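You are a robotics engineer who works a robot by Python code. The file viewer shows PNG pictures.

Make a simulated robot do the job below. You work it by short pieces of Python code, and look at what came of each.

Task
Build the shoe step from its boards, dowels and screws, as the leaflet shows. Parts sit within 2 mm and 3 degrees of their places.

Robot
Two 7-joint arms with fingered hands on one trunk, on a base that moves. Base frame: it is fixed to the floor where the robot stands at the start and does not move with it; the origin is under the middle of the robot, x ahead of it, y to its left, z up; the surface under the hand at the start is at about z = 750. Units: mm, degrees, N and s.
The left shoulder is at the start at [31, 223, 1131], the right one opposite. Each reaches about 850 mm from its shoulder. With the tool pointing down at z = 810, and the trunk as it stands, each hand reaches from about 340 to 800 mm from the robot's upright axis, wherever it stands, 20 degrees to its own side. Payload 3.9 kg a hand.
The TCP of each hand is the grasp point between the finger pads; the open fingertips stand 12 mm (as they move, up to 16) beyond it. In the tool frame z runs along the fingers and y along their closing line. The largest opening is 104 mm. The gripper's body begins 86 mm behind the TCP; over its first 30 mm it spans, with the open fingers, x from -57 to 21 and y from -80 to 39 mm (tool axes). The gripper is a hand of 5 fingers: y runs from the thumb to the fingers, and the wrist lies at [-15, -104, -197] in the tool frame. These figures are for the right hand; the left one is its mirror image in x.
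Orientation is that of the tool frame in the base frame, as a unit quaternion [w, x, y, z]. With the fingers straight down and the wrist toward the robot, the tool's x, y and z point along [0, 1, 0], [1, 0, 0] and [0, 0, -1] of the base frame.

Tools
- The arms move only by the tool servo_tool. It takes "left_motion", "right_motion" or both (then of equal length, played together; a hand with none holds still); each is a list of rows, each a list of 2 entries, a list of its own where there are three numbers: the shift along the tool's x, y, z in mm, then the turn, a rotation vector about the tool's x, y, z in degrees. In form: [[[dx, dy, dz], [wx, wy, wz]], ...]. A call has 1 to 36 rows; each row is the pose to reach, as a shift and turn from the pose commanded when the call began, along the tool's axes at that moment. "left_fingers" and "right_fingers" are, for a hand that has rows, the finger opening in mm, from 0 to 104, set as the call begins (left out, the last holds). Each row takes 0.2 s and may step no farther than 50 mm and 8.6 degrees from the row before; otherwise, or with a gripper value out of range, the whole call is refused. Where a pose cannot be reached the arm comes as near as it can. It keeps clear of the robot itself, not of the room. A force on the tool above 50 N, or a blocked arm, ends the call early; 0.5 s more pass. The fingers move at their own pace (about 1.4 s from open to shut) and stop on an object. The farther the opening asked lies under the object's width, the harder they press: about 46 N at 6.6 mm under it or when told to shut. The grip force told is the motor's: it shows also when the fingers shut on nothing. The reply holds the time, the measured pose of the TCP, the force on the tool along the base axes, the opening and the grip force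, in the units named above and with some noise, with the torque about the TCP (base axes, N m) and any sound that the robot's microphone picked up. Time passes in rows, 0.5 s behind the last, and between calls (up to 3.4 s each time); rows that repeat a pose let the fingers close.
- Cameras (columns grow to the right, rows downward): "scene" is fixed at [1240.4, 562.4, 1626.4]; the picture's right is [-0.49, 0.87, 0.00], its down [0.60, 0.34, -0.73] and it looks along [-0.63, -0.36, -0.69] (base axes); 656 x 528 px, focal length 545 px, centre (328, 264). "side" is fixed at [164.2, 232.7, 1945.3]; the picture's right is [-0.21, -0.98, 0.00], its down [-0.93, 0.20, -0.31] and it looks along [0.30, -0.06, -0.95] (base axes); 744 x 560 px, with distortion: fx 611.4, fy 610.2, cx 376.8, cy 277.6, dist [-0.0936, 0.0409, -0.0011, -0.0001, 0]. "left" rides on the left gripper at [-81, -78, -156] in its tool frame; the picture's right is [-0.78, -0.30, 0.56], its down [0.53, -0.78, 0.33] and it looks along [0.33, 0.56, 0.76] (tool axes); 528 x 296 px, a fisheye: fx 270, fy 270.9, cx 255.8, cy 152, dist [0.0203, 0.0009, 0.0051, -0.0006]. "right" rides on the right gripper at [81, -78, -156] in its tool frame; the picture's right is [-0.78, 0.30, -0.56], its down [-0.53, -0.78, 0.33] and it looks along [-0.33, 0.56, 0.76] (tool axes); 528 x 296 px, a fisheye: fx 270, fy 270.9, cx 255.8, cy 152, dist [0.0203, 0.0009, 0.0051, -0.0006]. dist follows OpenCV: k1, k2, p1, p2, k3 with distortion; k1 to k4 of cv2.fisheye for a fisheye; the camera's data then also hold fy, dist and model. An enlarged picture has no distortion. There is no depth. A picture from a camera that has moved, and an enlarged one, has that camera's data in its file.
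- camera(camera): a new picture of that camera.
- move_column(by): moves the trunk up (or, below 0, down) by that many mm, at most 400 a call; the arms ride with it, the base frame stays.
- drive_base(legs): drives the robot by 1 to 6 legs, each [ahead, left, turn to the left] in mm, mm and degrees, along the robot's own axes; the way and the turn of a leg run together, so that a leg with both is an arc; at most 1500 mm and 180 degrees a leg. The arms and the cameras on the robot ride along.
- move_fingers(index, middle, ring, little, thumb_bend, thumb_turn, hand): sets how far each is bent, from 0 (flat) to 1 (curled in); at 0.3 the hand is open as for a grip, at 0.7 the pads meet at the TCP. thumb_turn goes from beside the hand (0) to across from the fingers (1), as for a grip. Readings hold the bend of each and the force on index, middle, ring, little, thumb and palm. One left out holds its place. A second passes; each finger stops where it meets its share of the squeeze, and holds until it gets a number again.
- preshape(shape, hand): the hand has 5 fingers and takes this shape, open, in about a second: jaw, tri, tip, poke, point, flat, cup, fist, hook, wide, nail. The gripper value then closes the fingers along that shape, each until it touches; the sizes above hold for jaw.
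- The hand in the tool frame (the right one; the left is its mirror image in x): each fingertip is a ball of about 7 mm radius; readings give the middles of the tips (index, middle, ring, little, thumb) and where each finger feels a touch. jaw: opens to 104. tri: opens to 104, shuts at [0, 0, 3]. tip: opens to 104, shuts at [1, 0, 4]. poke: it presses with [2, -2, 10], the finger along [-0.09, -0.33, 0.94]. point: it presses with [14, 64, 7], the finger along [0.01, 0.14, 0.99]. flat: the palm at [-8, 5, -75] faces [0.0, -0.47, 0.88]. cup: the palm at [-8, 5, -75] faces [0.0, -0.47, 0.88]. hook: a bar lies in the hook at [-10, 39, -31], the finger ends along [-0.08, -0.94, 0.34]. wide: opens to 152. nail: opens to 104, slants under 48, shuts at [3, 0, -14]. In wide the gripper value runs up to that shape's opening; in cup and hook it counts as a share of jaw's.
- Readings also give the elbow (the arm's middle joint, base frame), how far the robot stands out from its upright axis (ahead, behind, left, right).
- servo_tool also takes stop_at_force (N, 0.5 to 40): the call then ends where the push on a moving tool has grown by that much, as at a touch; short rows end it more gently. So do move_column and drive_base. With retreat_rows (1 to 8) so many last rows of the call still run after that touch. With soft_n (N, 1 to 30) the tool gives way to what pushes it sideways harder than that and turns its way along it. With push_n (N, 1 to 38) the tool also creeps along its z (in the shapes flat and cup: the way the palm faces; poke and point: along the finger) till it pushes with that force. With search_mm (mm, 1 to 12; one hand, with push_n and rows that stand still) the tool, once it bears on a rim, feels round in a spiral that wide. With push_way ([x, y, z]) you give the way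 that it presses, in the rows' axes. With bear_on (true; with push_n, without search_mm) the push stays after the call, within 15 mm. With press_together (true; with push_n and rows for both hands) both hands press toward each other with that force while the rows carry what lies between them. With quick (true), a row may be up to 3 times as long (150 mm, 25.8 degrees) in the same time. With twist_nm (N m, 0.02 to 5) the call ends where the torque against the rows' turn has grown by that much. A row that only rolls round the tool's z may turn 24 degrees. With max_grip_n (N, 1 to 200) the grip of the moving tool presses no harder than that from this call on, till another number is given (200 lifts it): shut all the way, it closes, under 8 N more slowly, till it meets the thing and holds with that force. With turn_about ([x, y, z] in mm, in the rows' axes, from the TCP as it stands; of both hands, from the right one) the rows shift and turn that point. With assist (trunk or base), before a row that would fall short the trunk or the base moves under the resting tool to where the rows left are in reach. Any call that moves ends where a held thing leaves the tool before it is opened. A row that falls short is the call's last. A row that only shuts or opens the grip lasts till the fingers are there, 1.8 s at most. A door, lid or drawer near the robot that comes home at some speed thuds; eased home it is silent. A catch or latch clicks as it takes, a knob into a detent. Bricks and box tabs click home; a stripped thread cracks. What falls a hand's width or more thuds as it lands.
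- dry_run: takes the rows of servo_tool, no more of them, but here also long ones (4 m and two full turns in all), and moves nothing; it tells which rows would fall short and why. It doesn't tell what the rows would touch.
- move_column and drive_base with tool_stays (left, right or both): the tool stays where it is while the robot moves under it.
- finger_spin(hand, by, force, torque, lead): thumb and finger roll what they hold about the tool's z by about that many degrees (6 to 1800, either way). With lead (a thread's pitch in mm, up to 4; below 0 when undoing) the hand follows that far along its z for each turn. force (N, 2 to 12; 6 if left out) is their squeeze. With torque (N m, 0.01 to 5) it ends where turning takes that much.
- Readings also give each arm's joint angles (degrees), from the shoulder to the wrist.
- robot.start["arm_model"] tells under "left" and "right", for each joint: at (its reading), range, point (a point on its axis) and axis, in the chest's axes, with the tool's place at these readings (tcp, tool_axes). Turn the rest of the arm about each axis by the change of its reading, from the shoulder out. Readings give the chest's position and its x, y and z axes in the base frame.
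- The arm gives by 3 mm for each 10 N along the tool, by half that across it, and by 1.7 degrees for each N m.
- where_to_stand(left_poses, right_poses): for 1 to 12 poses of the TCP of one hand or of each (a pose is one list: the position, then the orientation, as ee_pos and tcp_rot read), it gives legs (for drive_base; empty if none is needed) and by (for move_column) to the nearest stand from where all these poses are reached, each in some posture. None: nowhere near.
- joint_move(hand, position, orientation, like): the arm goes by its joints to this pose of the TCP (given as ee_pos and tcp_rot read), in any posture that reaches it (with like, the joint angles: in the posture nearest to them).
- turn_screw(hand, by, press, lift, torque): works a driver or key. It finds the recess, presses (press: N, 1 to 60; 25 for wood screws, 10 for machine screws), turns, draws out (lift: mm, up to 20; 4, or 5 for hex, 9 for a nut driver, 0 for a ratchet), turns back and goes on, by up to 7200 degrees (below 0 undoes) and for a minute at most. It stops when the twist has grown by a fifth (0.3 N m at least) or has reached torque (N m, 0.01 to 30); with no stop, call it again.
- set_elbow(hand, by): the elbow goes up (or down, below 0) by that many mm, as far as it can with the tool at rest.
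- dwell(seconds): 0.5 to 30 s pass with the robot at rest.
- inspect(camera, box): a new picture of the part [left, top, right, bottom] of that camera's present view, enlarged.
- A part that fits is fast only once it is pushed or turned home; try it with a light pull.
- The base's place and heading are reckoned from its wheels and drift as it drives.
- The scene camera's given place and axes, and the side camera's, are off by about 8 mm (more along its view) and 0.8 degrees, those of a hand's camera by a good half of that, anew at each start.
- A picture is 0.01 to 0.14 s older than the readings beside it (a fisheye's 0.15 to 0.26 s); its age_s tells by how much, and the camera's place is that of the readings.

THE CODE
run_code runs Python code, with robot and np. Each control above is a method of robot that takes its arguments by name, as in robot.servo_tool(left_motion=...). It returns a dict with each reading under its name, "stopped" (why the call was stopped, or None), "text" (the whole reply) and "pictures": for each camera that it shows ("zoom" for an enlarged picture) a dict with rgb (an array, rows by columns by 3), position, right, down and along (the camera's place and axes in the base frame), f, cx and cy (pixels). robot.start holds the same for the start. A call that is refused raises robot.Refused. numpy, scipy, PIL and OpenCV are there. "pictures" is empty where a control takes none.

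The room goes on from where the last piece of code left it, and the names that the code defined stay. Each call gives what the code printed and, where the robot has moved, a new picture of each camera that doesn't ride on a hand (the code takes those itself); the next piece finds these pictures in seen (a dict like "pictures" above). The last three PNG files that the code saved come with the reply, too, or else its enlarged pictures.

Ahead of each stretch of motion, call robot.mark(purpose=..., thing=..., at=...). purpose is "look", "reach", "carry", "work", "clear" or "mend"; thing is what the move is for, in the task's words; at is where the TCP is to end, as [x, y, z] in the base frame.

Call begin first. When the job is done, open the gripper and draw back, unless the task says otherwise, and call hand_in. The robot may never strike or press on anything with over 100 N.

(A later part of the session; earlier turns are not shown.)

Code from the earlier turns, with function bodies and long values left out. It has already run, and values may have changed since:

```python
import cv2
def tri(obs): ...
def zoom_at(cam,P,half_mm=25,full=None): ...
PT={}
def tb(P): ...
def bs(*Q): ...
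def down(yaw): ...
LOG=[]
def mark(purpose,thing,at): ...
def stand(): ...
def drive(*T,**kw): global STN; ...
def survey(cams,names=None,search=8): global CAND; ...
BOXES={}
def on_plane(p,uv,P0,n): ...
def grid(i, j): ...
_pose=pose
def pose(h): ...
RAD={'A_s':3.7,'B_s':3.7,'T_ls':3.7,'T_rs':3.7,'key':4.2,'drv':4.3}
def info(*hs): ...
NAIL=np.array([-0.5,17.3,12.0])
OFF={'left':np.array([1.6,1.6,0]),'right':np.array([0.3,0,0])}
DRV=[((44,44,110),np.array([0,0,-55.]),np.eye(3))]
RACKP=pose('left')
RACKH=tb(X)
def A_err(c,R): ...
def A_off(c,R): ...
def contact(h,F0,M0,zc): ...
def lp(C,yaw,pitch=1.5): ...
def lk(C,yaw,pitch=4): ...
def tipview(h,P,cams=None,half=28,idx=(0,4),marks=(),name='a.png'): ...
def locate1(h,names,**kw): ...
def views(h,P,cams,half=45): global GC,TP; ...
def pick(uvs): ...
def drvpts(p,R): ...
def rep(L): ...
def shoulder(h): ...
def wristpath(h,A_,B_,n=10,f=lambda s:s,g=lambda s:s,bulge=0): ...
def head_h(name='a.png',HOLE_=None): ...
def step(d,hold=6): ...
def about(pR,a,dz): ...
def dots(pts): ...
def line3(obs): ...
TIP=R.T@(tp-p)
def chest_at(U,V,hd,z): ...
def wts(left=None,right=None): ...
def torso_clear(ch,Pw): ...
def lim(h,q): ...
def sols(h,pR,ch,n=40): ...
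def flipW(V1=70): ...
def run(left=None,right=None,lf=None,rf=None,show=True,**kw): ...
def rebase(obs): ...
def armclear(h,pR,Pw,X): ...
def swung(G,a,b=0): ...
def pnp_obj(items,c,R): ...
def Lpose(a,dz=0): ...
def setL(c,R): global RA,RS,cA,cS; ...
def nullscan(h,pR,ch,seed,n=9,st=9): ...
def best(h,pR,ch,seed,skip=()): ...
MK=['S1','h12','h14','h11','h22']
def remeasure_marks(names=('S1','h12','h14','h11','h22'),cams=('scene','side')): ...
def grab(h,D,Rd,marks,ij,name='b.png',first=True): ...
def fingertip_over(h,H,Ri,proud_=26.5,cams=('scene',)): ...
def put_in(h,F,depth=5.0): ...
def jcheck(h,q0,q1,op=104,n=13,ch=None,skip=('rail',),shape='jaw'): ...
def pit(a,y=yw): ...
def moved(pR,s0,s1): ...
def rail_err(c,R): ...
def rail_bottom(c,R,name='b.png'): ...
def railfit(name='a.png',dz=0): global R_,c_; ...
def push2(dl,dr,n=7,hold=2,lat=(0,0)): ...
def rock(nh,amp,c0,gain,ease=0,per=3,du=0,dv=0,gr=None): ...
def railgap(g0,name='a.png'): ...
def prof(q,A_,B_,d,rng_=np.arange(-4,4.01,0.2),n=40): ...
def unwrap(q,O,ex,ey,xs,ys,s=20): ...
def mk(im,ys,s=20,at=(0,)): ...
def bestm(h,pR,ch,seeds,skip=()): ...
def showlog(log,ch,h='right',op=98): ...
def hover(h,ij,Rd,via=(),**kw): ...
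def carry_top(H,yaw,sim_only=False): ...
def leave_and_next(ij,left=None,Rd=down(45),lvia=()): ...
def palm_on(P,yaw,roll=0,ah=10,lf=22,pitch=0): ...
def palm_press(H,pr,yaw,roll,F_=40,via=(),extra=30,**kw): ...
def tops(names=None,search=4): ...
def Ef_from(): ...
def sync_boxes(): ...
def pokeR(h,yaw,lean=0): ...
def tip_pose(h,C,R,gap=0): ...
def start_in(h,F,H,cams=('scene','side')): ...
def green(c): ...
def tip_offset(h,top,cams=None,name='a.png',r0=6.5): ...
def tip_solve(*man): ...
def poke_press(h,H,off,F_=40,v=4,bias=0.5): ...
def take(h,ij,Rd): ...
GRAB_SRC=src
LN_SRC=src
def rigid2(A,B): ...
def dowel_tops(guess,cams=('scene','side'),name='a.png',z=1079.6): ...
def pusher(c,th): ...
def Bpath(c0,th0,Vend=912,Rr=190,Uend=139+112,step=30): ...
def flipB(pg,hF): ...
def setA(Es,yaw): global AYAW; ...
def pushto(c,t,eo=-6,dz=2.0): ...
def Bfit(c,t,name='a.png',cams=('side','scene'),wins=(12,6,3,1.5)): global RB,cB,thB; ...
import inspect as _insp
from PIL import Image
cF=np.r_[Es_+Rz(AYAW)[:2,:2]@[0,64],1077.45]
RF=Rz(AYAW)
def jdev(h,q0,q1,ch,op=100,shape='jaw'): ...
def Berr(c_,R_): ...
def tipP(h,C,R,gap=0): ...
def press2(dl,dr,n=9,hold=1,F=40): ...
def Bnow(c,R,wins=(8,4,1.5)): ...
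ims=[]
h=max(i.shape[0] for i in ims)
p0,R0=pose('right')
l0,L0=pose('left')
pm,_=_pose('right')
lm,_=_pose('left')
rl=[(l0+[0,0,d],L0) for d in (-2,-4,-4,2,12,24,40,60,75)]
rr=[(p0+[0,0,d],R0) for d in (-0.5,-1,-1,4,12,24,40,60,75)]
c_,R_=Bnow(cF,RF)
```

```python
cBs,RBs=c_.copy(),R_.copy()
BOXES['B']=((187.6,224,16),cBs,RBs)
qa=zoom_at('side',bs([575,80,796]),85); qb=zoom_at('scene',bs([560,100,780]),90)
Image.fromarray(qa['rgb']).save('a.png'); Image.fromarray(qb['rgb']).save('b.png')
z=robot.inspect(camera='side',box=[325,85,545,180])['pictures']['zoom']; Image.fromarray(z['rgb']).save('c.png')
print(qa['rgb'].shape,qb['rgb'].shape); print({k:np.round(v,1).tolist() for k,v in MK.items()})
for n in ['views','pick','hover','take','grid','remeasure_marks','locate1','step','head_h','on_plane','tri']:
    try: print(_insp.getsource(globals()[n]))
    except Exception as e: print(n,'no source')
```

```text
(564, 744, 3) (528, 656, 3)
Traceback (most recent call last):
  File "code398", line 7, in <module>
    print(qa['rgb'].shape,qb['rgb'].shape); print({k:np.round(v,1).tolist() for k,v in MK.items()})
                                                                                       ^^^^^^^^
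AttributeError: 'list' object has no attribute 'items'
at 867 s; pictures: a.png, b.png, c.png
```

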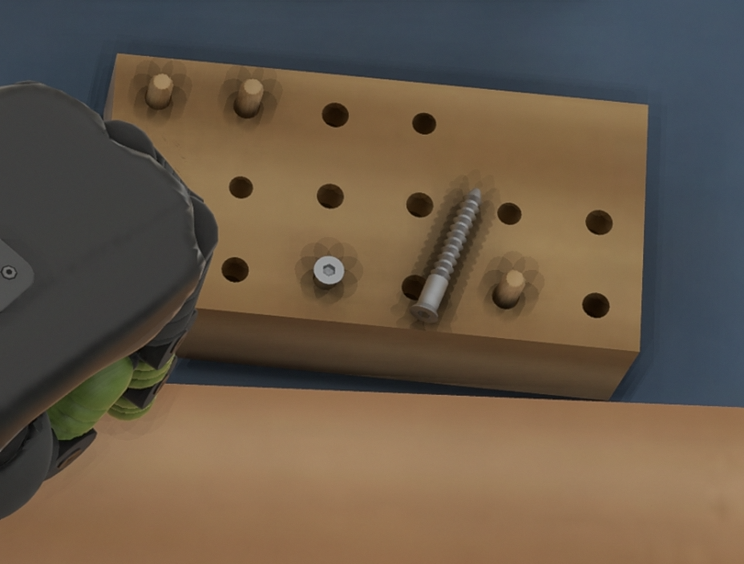

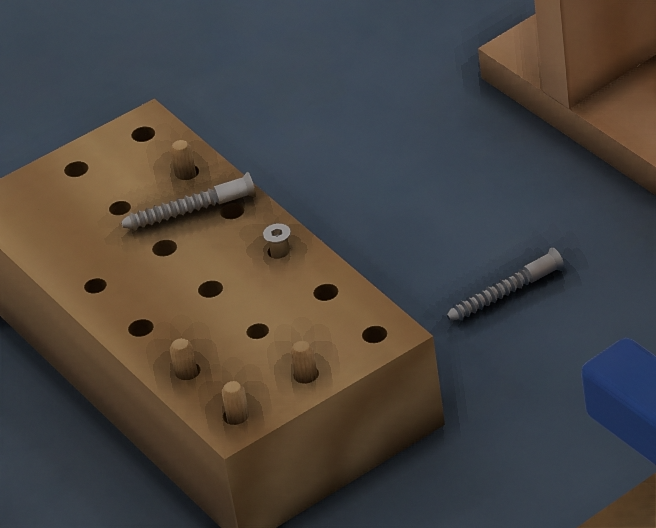

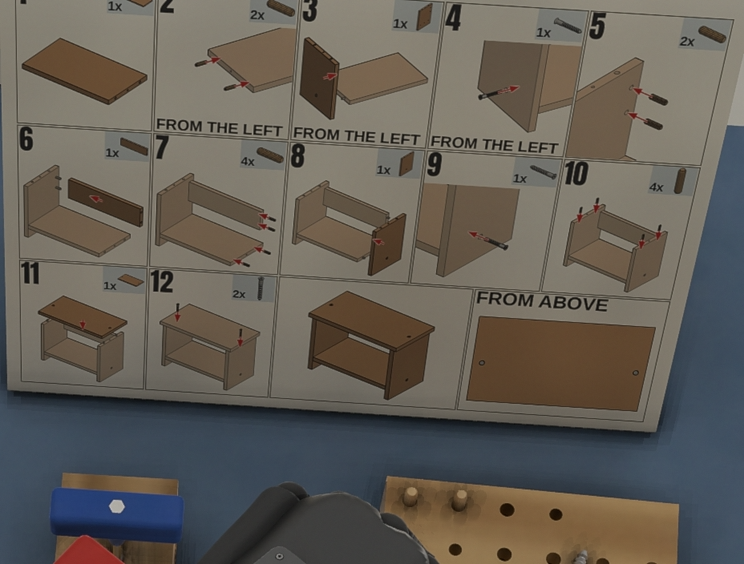

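```python
print(MK)
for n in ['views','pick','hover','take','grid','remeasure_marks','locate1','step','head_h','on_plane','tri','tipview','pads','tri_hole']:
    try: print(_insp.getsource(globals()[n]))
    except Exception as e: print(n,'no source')
T3=lambda a,b: tb(tri([(qa,np.array(a,float)),(qb,np.array(b,float))])[0]) if False else None
print('S1',tb(on_plane(qa,(328.5,270),805.1)),tb(on_plane(qb,(277,233),805.1)))
print('S3 head',tb(on_plane(qa,(425,315),801)),tb(on_plane(qb,(250,185),801)),'tip',tb(on_plane(qa,(477,186),799)),tb(on_plane(qb,(121,224),799)))
print('S2 head',tb(on_plane(qb,(558,260),755)),'tip',tb(on_plane(qb,(447,317),753)))
print('block',[tb(on_plane(qb,u,796.1)).round(1) for u in[(433,336),(226,459),(155,99)]],[tb(on_plane(qa,u,796.1)).round(1) for u in[(648,104),(641,351),(117,54)]])
```

```text
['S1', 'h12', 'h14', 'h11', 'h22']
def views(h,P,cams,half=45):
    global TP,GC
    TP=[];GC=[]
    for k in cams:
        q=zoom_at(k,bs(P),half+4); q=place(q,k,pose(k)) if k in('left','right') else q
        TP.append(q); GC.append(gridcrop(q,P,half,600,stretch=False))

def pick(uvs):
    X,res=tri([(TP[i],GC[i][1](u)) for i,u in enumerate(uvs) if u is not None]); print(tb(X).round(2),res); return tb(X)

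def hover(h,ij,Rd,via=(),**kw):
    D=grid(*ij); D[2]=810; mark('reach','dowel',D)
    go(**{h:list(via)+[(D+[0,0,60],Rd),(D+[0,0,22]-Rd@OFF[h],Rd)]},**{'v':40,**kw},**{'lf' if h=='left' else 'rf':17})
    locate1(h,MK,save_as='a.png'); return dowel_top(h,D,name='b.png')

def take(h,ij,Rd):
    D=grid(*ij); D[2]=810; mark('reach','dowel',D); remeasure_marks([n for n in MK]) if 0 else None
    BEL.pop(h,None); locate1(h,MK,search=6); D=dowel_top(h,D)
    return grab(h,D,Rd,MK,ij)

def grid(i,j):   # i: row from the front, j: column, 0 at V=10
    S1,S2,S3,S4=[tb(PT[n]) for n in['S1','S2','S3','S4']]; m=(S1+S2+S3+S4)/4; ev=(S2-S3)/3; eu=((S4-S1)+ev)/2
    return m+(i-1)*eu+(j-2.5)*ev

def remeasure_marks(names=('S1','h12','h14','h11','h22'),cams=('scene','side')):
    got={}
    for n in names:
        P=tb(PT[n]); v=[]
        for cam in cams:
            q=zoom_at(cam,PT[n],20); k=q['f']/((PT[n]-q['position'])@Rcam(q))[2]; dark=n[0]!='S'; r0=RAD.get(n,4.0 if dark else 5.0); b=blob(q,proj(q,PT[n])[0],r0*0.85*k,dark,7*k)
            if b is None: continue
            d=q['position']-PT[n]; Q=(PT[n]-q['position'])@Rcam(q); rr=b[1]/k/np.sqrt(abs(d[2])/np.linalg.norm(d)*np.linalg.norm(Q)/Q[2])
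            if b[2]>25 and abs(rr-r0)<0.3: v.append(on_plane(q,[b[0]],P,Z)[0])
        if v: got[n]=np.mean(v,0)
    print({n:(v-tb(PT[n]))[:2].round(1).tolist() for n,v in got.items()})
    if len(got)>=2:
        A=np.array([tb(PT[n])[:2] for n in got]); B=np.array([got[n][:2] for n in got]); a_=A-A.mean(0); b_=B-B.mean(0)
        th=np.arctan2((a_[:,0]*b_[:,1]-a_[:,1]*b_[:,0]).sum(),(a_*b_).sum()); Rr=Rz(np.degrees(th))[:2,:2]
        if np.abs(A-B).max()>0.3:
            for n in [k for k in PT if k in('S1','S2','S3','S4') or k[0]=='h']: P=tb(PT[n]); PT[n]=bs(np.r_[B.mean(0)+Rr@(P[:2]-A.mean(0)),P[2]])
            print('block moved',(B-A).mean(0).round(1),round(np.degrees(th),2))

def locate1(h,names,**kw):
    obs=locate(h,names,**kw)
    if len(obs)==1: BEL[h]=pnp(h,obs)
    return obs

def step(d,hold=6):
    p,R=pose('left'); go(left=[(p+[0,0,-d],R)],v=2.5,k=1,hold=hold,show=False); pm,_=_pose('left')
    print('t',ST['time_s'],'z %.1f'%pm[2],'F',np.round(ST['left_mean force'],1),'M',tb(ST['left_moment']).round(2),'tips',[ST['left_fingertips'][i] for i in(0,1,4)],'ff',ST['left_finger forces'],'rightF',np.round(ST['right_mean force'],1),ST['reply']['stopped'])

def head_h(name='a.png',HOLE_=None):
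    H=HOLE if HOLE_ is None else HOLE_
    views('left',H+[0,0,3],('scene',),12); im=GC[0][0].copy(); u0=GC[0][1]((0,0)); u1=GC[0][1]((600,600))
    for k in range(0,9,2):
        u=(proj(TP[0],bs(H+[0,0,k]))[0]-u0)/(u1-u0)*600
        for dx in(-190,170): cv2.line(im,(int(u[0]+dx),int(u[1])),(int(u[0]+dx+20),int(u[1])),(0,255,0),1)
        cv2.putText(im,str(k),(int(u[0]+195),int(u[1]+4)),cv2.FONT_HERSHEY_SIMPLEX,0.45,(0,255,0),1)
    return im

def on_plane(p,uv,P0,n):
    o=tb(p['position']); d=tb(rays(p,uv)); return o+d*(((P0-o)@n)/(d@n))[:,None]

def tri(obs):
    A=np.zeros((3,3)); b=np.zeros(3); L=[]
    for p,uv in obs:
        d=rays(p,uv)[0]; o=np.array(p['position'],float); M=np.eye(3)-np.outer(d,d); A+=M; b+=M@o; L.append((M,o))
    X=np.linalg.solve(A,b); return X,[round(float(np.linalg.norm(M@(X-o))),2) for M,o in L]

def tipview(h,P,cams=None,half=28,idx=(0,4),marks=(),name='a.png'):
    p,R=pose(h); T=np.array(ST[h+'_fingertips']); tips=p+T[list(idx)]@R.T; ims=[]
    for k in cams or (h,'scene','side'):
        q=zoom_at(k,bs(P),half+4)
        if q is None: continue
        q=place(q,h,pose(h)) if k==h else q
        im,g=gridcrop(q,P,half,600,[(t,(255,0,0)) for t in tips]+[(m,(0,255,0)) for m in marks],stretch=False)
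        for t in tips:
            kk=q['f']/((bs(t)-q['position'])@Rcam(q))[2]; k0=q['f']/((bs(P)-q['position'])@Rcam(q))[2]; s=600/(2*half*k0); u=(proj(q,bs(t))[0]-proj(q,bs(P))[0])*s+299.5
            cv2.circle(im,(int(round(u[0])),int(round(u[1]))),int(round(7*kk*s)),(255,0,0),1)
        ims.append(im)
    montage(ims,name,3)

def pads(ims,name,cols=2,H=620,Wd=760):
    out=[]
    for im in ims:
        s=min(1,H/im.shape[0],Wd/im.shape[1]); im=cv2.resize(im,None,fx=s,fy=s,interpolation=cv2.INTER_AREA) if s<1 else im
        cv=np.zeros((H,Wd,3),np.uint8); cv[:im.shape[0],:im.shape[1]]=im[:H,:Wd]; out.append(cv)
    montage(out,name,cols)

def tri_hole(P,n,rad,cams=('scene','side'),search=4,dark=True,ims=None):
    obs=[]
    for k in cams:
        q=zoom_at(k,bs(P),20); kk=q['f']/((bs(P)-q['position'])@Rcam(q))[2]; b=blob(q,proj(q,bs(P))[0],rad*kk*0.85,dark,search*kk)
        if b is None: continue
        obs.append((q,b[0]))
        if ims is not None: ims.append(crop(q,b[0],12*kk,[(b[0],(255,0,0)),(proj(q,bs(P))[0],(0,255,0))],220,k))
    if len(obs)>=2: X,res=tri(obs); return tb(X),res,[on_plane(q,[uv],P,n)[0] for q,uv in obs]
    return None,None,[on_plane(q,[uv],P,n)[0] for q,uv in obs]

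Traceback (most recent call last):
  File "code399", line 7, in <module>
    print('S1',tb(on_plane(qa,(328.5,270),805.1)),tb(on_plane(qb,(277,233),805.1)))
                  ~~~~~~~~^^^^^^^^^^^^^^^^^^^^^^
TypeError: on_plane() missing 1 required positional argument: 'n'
at 867 s; pictures: none, as the robot has not moved
```

```python
op=lambda q,u,z: on_plane(q,[u],np.array([0,0,z]),np.array([0,0,1.]))[0].round(1)
print('S1',op(qa,(328.5,270),805.1),op(qb,(277,233),805.1))
print('S3 head',op(qa,(425,315),801),op(qb,(250,185),801),'tip',op(qa,(477,186),799),op(qb,(121,224),799))
print('S2 head',op(qb,(558,260),755),'tip',op(qb,(447,317),753))
print('block',[op(qb,u,796.1) for u in[(433,336),(226,459),(155,99)]],[op(qa,u,796.1) for u in[(648,104),(641,351),(117,54)]])
print([grid(*ij).round(1) for ij in((0,1),(1,5),(2,4),(2,5))])
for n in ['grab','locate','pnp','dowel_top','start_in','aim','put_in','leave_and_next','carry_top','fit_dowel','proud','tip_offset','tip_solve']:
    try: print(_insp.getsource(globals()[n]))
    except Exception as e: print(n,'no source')
```

```text
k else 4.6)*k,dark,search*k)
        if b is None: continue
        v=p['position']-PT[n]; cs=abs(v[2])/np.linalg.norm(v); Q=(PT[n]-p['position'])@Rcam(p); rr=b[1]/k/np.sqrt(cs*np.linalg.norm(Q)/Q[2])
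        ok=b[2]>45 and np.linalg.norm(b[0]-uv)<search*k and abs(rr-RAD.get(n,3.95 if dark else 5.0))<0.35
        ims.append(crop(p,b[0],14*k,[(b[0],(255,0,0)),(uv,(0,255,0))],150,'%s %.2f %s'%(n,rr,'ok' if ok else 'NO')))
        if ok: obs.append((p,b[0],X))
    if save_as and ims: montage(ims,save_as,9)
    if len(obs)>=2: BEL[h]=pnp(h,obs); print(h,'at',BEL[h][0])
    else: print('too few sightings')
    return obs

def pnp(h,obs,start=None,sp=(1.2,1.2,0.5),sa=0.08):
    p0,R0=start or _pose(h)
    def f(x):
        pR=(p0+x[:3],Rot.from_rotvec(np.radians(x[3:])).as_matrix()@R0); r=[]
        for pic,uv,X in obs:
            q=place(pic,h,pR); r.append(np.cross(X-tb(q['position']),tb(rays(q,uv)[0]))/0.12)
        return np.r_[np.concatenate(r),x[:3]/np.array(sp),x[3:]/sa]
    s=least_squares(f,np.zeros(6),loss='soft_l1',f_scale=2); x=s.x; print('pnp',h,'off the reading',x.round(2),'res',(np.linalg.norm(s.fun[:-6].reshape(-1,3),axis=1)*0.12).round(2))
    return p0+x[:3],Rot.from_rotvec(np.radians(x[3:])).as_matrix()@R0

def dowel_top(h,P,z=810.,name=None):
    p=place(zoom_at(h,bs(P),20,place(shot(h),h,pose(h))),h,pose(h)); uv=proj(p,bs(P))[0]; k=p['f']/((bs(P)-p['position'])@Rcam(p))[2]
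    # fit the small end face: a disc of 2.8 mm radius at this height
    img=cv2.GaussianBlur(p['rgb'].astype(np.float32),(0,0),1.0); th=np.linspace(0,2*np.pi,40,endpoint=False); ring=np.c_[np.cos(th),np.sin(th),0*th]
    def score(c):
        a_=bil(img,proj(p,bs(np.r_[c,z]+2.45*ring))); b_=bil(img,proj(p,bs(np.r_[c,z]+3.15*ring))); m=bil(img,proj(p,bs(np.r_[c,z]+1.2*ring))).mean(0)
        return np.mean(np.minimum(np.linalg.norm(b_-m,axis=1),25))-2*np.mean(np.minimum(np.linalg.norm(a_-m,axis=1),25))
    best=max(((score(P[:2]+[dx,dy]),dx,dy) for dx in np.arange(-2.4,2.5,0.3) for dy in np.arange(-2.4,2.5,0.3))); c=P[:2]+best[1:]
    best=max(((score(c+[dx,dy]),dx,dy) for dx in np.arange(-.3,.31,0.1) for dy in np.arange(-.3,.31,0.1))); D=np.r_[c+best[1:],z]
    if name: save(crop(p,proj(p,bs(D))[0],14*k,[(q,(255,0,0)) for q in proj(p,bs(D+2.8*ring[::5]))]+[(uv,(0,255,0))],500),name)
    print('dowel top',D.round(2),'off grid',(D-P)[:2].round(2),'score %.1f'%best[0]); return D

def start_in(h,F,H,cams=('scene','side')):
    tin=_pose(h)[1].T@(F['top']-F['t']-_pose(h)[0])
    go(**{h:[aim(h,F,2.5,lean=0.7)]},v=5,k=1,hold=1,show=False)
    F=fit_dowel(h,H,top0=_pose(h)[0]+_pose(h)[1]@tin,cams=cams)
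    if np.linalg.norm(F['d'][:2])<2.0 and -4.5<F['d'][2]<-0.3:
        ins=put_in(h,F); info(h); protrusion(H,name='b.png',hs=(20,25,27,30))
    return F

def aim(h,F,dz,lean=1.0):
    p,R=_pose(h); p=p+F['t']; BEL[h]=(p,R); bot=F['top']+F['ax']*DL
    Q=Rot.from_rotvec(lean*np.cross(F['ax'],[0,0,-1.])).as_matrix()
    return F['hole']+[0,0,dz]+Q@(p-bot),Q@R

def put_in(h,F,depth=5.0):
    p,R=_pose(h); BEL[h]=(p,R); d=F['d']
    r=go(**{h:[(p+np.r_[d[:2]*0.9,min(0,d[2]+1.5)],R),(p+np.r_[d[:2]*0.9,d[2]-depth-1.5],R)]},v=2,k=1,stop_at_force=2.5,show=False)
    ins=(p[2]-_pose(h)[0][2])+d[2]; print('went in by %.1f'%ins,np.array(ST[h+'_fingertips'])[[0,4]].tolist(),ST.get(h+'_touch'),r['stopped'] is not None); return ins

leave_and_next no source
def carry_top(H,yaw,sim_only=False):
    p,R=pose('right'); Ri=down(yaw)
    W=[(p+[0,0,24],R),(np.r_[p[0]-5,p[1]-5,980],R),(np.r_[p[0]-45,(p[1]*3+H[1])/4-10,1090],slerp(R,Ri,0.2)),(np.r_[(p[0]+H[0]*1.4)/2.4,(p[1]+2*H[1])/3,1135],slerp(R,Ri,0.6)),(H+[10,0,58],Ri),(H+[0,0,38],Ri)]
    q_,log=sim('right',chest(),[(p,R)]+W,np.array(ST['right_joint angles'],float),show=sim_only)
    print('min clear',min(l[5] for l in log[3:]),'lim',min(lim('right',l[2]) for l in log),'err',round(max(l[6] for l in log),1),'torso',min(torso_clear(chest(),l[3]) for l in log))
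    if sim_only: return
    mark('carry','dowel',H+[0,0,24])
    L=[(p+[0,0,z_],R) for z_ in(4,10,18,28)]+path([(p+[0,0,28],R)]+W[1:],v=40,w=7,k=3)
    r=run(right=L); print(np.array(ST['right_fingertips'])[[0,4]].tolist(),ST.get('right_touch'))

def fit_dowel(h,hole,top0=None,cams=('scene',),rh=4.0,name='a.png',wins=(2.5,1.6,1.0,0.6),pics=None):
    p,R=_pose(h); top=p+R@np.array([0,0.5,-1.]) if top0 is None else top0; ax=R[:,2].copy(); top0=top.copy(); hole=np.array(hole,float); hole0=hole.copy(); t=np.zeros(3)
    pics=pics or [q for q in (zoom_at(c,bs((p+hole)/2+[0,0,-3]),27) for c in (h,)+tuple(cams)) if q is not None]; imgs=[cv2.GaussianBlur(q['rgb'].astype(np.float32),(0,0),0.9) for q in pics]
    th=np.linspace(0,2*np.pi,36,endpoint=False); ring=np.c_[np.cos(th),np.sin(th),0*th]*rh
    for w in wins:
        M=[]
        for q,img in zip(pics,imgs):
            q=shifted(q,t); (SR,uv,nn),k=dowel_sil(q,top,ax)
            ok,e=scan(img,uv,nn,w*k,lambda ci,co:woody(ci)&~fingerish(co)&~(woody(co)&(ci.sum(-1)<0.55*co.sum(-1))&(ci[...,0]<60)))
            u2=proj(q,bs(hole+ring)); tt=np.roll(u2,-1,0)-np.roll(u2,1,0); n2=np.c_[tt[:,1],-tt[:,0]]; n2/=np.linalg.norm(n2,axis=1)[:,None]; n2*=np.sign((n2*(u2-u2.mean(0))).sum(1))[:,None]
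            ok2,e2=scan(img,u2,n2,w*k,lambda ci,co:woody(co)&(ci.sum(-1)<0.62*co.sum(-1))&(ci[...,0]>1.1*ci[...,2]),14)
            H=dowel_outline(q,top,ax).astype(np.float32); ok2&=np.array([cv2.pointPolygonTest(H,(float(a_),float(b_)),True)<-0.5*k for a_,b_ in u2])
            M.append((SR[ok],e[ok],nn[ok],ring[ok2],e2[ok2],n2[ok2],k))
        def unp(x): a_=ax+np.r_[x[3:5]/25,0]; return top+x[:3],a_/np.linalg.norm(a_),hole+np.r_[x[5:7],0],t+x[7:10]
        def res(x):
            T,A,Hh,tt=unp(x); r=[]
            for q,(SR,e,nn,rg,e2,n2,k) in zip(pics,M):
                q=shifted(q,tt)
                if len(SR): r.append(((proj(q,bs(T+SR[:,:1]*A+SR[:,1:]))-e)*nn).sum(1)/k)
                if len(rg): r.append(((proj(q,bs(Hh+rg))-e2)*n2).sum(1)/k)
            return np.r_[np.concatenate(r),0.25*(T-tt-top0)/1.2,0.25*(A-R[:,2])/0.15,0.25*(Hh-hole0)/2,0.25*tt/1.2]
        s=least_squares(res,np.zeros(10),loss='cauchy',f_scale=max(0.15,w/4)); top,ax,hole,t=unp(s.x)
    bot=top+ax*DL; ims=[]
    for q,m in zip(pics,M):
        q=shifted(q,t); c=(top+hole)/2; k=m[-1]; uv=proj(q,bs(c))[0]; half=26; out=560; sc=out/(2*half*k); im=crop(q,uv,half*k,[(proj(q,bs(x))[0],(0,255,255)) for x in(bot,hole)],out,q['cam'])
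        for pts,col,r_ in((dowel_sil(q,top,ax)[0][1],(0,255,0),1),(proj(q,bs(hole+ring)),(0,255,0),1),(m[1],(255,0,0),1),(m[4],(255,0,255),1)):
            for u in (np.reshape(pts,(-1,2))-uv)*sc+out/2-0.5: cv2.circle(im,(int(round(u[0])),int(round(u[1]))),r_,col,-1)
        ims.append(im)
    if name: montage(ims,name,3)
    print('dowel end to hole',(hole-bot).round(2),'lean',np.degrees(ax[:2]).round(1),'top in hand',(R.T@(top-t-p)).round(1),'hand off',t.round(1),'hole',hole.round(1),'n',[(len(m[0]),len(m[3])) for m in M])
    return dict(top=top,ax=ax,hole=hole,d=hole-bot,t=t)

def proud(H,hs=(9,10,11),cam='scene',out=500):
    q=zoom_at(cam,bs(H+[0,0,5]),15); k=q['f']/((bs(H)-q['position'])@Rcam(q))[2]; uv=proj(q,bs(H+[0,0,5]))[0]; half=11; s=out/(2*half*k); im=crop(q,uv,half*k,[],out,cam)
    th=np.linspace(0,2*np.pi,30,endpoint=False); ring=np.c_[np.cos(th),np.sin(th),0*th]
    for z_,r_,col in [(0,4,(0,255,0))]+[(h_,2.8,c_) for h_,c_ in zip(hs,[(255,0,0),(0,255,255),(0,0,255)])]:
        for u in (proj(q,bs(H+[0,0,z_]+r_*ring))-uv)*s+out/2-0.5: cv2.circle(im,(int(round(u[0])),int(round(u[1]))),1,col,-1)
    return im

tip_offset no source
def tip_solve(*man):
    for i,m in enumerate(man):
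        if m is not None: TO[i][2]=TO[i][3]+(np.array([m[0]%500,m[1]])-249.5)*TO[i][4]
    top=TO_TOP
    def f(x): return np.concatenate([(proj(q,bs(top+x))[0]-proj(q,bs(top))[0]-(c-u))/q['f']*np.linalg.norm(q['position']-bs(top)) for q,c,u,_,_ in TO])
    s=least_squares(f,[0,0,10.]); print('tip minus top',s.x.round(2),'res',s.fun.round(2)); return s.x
at 867 s; pictures: none, as the robot has not moved
```

```python
print('S1',op(qa,(328.5,270),805.1),op(qb,(277,233),805.1))
print('S3 head',op(qa,(425,315),801),op(qb,(250,185),801),'tip',op(qa,(477,186),799),op(qb,(121,224),799))
print('S2 head',op(qb,(558,260),755),'tip',op(qb,(447,317),753))
print('block',[op(qb,u,796.1) for u in[(433,336),(226,459),(155,99)]],[op(qa,u,796.1) for u in[(648,104),(641,351),(117,54)]])
print([grid(*ij).round(1) for ij in((0,1),(1,5),(2,4),(2,5))])
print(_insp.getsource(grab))
S1p=tb(PT['S1']); HB=cBs+RBs@[0,-64,8]; print(HB)
for st in [(-50,175,0),(-20,175,0),(-20,140,0)]:
  for zt in (1165,1210):
    ch=chest_at(*st,zt)
    for yaw in (30,45,60):
        b=best('right',(np.r_[S1p[:2],790],down(yaw)),ch,np.array([50,45,-30,70,60,-50,0.]))
        print(st,zt,yaw,b)
    print('  ins',best('right',(HB+[0,0,30],down(45)),ch,np.array([70,76,-43,96,112,-66,-20.])))
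    print('  drv',best('left',(HB+[0,0,195],down(-42)),ch,np.array([100,30,-60,90,80,-70,40.])))
    print('  rack',best('left',(np.array([496,330,904.]),down(-42)),ch,np.array([40,40,-40,100,40,-50,40.]),skip=('drv',)))
```

```text
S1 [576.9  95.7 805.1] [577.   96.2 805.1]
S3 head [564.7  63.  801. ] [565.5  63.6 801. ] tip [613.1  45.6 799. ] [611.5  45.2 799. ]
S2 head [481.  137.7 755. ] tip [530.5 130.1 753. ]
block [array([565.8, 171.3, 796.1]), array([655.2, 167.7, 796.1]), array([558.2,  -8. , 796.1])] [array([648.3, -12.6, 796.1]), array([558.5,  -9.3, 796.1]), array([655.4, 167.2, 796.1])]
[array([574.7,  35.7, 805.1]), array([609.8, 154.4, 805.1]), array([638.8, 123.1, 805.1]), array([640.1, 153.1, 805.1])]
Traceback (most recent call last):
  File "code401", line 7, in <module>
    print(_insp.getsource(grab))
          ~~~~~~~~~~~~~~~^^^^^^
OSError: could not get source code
at 867 s; pictures: none, as the robot has not moved
```

```python
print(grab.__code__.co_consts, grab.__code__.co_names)
S1p=tb(PT['S1']); HB=cBs+RBs@[0,-64,8]; print(HB)
for st in [(-50,175,0),(-20,175,0),(-20,140,0)]:
  for zt in (1165,1210):
    ch=chest_at(*st,zt)
    for yaw in (30,45,60):
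        b=best('right',(np.r_[S1p[:2],790],down(yaw)),ch,np.array([50,45,-30,70,60,-50,0.]))
        print(st,zt,yaw,b[1:])
    print('  ins',best('right',(HB+[0,0,30],down(45)),ch,np.array([70,76,-43,96,112,-66,-20.]))[1:])
    print('  drv',best('left',(HB+[0,0,195],down(-42)),ch,np.array([100,30,-60,90,80,-70,40.]))[1:])
    print('  rack',best('left',(np.array([496,330,904.]),down(-42)),ch,np.array([40,40,-40,100,40,-50,40.]),skip=('drv',))[1:])
```

```text
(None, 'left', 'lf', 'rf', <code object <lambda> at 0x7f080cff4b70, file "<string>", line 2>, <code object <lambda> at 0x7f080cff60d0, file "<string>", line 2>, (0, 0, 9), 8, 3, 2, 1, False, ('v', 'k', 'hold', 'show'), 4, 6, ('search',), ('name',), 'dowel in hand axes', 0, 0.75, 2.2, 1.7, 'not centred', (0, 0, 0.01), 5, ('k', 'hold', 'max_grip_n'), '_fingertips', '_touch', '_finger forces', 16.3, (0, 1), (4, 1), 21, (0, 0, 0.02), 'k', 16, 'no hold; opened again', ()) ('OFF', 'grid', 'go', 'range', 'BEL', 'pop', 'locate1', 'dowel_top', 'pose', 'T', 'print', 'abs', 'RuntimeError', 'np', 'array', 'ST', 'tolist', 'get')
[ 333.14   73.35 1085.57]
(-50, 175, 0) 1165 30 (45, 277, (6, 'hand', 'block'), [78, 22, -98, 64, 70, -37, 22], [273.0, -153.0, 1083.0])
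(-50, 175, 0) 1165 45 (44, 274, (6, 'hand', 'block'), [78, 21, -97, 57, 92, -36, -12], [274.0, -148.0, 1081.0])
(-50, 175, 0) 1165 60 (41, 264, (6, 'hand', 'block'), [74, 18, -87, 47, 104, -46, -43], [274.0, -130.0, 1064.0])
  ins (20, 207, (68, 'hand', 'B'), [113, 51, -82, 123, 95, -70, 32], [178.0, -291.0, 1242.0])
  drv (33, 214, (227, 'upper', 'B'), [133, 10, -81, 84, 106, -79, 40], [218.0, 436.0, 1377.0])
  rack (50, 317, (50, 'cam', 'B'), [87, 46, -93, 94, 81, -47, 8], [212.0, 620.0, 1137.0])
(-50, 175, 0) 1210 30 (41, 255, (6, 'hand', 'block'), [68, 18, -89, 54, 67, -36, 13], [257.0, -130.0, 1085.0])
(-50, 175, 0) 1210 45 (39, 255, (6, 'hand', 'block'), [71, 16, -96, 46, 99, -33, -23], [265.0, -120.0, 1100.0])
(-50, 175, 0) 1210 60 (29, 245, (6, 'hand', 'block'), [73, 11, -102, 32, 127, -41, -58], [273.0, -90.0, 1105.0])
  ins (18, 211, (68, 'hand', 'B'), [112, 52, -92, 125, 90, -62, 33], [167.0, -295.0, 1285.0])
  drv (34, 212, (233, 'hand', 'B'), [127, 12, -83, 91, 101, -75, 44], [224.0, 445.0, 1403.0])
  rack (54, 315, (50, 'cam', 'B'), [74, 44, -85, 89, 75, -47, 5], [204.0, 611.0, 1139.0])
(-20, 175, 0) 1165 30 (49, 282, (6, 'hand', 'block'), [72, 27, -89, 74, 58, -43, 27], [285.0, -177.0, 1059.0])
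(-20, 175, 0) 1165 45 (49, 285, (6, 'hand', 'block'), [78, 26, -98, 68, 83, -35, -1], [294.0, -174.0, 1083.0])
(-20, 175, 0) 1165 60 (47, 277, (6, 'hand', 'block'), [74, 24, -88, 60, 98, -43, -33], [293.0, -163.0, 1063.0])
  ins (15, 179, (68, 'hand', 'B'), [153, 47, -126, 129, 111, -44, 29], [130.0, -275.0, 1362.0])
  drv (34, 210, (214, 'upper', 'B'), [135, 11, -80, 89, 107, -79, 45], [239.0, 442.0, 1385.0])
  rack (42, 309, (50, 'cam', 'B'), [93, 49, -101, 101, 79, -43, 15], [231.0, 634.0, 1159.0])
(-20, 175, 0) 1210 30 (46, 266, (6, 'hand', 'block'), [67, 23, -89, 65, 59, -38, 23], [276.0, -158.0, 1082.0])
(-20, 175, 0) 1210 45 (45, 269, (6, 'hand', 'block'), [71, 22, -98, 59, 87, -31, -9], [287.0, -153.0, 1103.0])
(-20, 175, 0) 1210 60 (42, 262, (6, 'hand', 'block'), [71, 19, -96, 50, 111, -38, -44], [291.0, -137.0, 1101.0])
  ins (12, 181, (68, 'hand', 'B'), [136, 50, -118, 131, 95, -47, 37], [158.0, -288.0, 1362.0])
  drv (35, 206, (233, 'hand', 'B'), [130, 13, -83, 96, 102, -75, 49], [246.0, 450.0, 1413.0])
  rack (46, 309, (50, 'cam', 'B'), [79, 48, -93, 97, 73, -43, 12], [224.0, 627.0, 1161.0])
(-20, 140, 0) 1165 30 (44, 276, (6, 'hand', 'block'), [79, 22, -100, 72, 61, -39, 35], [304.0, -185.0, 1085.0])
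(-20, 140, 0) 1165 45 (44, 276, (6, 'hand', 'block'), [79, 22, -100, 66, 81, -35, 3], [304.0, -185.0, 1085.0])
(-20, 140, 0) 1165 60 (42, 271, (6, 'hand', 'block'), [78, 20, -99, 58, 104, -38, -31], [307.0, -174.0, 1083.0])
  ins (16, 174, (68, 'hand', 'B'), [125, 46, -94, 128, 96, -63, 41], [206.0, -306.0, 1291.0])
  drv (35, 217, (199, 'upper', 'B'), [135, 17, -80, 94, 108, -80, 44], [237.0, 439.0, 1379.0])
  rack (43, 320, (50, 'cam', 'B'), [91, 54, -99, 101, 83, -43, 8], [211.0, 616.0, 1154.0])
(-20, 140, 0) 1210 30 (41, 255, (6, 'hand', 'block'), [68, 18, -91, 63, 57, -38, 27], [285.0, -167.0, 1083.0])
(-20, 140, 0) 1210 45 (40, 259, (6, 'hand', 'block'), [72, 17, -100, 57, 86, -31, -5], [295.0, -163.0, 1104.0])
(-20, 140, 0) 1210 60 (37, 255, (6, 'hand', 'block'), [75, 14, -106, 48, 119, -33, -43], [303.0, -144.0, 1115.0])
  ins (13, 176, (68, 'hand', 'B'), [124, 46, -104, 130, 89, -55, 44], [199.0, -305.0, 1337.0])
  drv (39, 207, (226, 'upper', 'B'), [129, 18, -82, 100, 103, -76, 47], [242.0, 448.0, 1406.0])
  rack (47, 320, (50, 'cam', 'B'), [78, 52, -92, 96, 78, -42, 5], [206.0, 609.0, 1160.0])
at 867 s; pictures: none, as the robot has not moved
```

```python
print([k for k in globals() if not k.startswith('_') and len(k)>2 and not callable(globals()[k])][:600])
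for i,t in enumerate(LOG):
    if 'turn_screw' in t or 'screw' in t: print(i,[l for l in t.split('\n') if 'screw' in l or 'turn' in l and 'allow' not in l][:3])
```

```text
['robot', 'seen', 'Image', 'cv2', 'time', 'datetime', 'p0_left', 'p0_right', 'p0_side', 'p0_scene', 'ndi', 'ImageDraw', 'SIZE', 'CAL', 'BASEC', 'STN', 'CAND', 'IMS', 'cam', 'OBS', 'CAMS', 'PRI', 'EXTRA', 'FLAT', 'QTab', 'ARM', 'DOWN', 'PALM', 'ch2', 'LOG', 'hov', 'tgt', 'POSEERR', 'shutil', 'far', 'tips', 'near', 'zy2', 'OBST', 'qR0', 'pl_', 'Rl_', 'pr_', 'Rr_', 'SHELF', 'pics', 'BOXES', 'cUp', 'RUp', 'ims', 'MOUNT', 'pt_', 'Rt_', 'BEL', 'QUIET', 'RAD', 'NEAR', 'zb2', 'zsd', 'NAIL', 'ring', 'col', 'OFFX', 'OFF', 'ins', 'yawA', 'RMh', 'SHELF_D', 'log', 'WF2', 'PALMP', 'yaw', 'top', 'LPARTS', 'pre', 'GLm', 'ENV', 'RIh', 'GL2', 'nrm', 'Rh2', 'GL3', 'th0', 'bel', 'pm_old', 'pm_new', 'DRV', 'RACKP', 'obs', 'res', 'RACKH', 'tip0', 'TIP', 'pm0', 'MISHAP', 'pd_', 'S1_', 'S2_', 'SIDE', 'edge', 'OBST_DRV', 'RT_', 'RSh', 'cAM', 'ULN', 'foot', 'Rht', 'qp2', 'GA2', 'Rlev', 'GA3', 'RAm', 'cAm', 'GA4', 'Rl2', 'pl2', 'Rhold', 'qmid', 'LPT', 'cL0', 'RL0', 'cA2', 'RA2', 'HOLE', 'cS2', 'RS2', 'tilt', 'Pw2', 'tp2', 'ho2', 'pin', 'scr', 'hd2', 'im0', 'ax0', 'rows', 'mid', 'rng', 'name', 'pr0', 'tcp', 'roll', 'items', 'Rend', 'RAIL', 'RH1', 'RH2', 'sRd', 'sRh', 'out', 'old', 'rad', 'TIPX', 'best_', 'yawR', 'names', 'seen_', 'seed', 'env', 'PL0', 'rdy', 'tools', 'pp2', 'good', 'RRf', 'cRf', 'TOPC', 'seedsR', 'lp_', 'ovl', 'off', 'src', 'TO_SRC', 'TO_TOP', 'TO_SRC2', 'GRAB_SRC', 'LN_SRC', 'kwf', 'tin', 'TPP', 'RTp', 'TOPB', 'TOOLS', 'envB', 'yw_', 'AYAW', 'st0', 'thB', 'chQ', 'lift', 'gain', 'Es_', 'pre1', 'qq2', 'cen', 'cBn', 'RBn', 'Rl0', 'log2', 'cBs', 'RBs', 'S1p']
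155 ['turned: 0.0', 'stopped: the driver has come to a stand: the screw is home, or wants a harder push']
at 867 s; pictures: none, as the robot has not moved
```

```python
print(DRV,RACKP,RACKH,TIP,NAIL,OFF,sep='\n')
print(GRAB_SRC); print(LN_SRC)
import re
def brief(i):
    t=LOG[i]; print(i,' | '.join(l for l in t.split('\n') if re.search('time|left_ee_pos|left_wrist_force|left_finger_gap|left_grasp|turn|stopped|left_mean|left_moment|left_fingertips',l) and 'allow' not in l)[:700])
for i in range(150,166): brief(i)
```

```text
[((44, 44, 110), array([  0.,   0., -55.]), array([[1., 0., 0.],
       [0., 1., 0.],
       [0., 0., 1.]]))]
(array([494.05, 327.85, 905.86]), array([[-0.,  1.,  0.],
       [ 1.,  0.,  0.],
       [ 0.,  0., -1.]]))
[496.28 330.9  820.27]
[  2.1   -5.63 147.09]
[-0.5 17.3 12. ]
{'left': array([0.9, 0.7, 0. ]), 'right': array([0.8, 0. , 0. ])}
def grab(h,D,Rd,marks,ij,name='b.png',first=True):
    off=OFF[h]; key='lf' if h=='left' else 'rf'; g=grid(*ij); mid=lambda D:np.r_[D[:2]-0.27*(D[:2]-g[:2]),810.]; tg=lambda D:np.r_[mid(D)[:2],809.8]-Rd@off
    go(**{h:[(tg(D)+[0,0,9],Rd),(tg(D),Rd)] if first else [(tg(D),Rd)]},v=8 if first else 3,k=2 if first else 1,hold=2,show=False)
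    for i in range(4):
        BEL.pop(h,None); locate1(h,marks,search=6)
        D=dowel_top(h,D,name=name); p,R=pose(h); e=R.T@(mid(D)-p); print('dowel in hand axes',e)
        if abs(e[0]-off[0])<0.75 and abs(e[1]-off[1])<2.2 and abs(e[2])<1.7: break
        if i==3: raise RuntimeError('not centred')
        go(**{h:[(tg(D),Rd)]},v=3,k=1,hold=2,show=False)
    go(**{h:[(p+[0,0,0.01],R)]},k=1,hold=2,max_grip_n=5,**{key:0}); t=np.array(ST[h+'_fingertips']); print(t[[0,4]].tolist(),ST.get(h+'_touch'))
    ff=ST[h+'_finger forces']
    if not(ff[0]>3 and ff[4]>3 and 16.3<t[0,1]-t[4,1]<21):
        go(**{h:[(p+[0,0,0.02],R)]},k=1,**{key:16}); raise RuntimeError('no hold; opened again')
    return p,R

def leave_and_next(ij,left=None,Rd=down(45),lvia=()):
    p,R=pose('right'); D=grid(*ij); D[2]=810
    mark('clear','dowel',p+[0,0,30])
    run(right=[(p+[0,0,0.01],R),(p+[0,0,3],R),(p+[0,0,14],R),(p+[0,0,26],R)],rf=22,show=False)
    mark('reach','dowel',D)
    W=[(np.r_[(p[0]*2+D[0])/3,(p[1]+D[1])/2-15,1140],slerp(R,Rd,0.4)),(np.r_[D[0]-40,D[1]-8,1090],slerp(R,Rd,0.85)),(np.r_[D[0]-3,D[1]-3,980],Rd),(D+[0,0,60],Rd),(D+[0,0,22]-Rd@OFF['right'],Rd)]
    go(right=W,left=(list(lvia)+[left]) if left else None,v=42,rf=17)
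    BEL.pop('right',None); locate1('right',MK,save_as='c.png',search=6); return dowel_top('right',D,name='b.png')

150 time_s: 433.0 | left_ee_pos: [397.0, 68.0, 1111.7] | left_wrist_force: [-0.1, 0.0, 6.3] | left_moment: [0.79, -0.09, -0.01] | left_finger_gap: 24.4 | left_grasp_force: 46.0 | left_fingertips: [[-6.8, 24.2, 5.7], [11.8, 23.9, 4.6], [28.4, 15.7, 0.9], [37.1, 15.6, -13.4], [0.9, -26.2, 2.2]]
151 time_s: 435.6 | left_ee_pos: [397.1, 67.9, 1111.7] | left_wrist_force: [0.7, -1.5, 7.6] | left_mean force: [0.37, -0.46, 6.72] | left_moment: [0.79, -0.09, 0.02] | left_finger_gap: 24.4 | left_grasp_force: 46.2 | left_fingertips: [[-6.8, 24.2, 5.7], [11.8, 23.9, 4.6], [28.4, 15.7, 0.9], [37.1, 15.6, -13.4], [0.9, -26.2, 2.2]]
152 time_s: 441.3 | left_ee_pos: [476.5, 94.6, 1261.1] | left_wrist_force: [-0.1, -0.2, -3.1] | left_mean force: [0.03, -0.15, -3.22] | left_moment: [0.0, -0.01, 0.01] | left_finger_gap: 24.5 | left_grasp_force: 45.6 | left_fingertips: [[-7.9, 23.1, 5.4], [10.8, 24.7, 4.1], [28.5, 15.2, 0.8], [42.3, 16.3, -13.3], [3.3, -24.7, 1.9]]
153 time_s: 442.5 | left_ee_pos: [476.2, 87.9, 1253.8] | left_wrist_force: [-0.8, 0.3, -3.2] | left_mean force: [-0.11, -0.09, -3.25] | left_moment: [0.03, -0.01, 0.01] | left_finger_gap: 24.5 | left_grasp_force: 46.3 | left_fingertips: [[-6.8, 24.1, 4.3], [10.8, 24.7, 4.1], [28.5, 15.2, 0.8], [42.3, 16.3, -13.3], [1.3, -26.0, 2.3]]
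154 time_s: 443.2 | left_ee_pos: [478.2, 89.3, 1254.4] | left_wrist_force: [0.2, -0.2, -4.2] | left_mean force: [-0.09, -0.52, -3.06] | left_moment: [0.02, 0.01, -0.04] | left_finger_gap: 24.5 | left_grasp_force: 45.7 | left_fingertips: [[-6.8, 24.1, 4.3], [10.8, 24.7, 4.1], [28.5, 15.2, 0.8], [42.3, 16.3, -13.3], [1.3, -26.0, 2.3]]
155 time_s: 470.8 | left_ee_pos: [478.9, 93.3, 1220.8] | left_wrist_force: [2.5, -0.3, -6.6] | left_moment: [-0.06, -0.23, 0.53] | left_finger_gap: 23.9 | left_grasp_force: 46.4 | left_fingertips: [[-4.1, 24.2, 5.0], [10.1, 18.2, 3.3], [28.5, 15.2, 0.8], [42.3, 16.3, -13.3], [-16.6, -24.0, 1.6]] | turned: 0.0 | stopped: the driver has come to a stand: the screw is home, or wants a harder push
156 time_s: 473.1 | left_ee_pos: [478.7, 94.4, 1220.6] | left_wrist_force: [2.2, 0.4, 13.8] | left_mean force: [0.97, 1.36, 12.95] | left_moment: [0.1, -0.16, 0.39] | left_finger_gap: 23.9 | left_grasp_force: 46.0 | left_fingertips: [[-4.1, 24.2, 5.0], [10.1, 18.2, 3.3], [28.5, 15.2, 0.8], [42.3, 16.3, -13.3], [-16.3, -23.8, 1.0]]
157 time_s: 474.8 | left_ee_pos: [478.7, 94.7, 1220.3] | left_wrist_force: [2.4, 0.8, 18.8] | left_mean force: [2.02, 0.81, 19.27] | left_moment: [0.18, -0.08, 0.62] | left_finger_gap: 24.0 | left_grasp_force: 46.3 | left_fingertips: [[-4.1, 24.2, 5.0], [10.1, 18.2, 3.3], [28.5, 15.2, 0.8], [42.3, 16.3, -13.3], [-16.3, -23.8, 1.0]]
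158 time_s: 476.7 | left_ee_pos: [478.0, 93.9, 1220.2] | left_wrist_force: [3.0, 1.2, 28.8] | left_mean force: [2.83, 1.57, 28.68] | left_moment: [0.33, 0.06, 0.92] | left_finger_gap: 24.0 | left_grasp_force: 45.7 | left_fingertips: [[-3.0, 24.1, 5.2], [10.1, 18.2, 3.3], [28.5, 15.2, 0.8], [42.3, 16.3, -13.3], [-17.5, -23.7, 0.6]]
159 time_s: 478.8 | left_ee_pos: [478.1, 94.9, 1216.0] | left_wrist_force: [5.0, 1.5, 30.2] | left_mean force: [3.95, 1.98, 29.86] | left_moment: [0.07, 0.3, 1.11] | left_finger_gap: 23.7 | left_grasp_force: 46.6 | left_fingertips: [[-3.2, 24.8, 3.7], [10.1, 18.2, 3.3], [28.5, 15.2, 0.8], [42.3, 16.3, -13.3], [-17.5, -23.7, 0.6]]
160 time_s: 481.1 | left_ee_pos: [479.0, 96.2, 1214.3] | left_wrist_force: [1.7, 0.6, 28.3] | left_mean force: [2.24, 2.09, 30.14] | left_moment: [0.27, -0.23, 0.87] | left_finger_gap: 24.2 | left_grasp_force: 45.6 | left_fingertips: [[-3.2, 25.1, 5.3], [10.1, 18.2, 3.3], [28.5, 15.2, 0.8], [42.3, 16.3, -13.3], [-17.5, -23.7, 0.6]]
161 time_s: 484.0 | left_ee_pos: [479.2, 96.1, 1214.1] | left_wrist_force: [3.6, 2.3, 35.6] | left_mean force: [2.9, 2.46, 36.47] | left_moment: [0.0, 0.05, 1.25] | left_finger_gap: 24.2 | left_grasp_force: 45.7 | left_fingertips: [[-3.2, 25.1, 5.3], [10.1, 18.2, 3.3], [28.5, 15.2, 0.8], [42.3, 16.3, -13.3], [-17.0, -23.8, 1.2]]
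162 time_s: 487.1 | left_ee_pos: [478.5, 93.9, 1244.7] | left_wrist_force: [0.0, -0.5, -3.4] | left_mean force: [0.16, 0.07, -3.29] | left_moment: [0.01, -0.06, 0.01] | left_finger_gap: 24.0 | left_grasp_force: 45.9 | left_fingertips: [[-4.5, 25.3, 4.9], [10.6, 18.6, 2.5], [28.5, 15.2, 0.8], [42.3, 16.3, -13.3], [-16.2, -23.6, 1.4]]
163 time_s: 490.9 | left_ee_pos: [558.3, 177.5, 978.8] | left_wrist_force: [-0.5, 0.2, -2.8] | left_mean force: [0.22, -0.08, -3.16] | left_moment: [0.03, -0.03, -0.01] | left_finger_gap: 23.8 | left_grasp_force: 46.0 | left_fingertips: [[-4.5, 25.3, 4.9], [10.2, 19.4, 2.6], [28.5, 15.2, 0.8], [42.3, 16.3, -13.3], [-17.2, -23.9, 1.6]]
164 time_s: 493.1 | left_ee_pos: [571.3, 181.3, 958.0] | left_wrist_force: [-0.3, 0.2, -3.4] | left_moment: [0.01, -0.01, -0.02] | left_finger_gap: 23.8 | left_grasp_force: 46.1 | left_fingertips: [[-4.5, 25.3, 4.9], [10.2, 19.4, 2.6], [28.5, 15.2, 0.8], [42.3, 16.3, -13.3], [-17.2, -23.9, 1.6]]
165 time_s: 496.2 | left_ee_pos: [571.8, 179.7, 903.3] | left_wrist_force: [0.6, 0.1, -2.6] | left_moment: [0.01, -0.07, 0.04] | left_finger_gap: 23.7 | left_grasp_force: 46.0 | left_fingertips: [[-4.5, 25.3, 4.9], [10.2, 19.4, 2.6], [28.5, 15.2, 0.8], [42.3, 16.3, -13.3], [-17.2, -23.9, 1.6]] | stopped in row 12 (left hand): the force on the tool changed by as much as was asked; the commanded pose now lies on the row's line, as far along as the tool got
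at 867 s; pictures: none, as the robot has not moved
```

```python
s0=(*stand()[0],stand()[1]); S9=(-50,175,0)
print('right after',moved(pose('right'),s0,S9)[0].round(0))
mark('reach','screw',[577,96,790])
drive(S9,tool_stays='left'); info()
PT['Bs']=bs(HB); RAD['Bs']=5.4
survey(['left','right'],[n for n in PT if n.startswith('T_') or n in('S1','key','h11','h12','h14','h22','Bs')],14)
```

```text
right after [ 436. -178. 1142.]
t=873.1  
legs [[103.0, -282.4, 4.2]] stand (array([-46.1 , 180.19]), np.float64(0.42361936767459146))
left p [ 403.9  202.8 1142.7] read-p [0. 0. 0.] dR [0. 0. 0.] F [0.  0.7 0.3] M [0.03 0.03 0.02] gap 0.0 grip 0.0 ff [0.0, 0.0, 0.0, 0.0, 0.0, 0.0] q [107, 44, -83, 119, 73, -54, 49] elb [ 214.  617. 1231.]
right p [ 439.5 -169.  1141. ] read-p [0. 0. 0.] dR [0. 0. 0.] F [-0.1 -0.4 -0.3] M [0.01 0.03 0.  ] gap 0.0 grip 0.1 ff [0.0, 0.0, 0.0, 0.1, 0.0, 0.1] q [72, 76, -43, 95, 112, -66, -20] elb [  66. -355. 1150.]
at 873 s; pictures: scene, side, a.png
```

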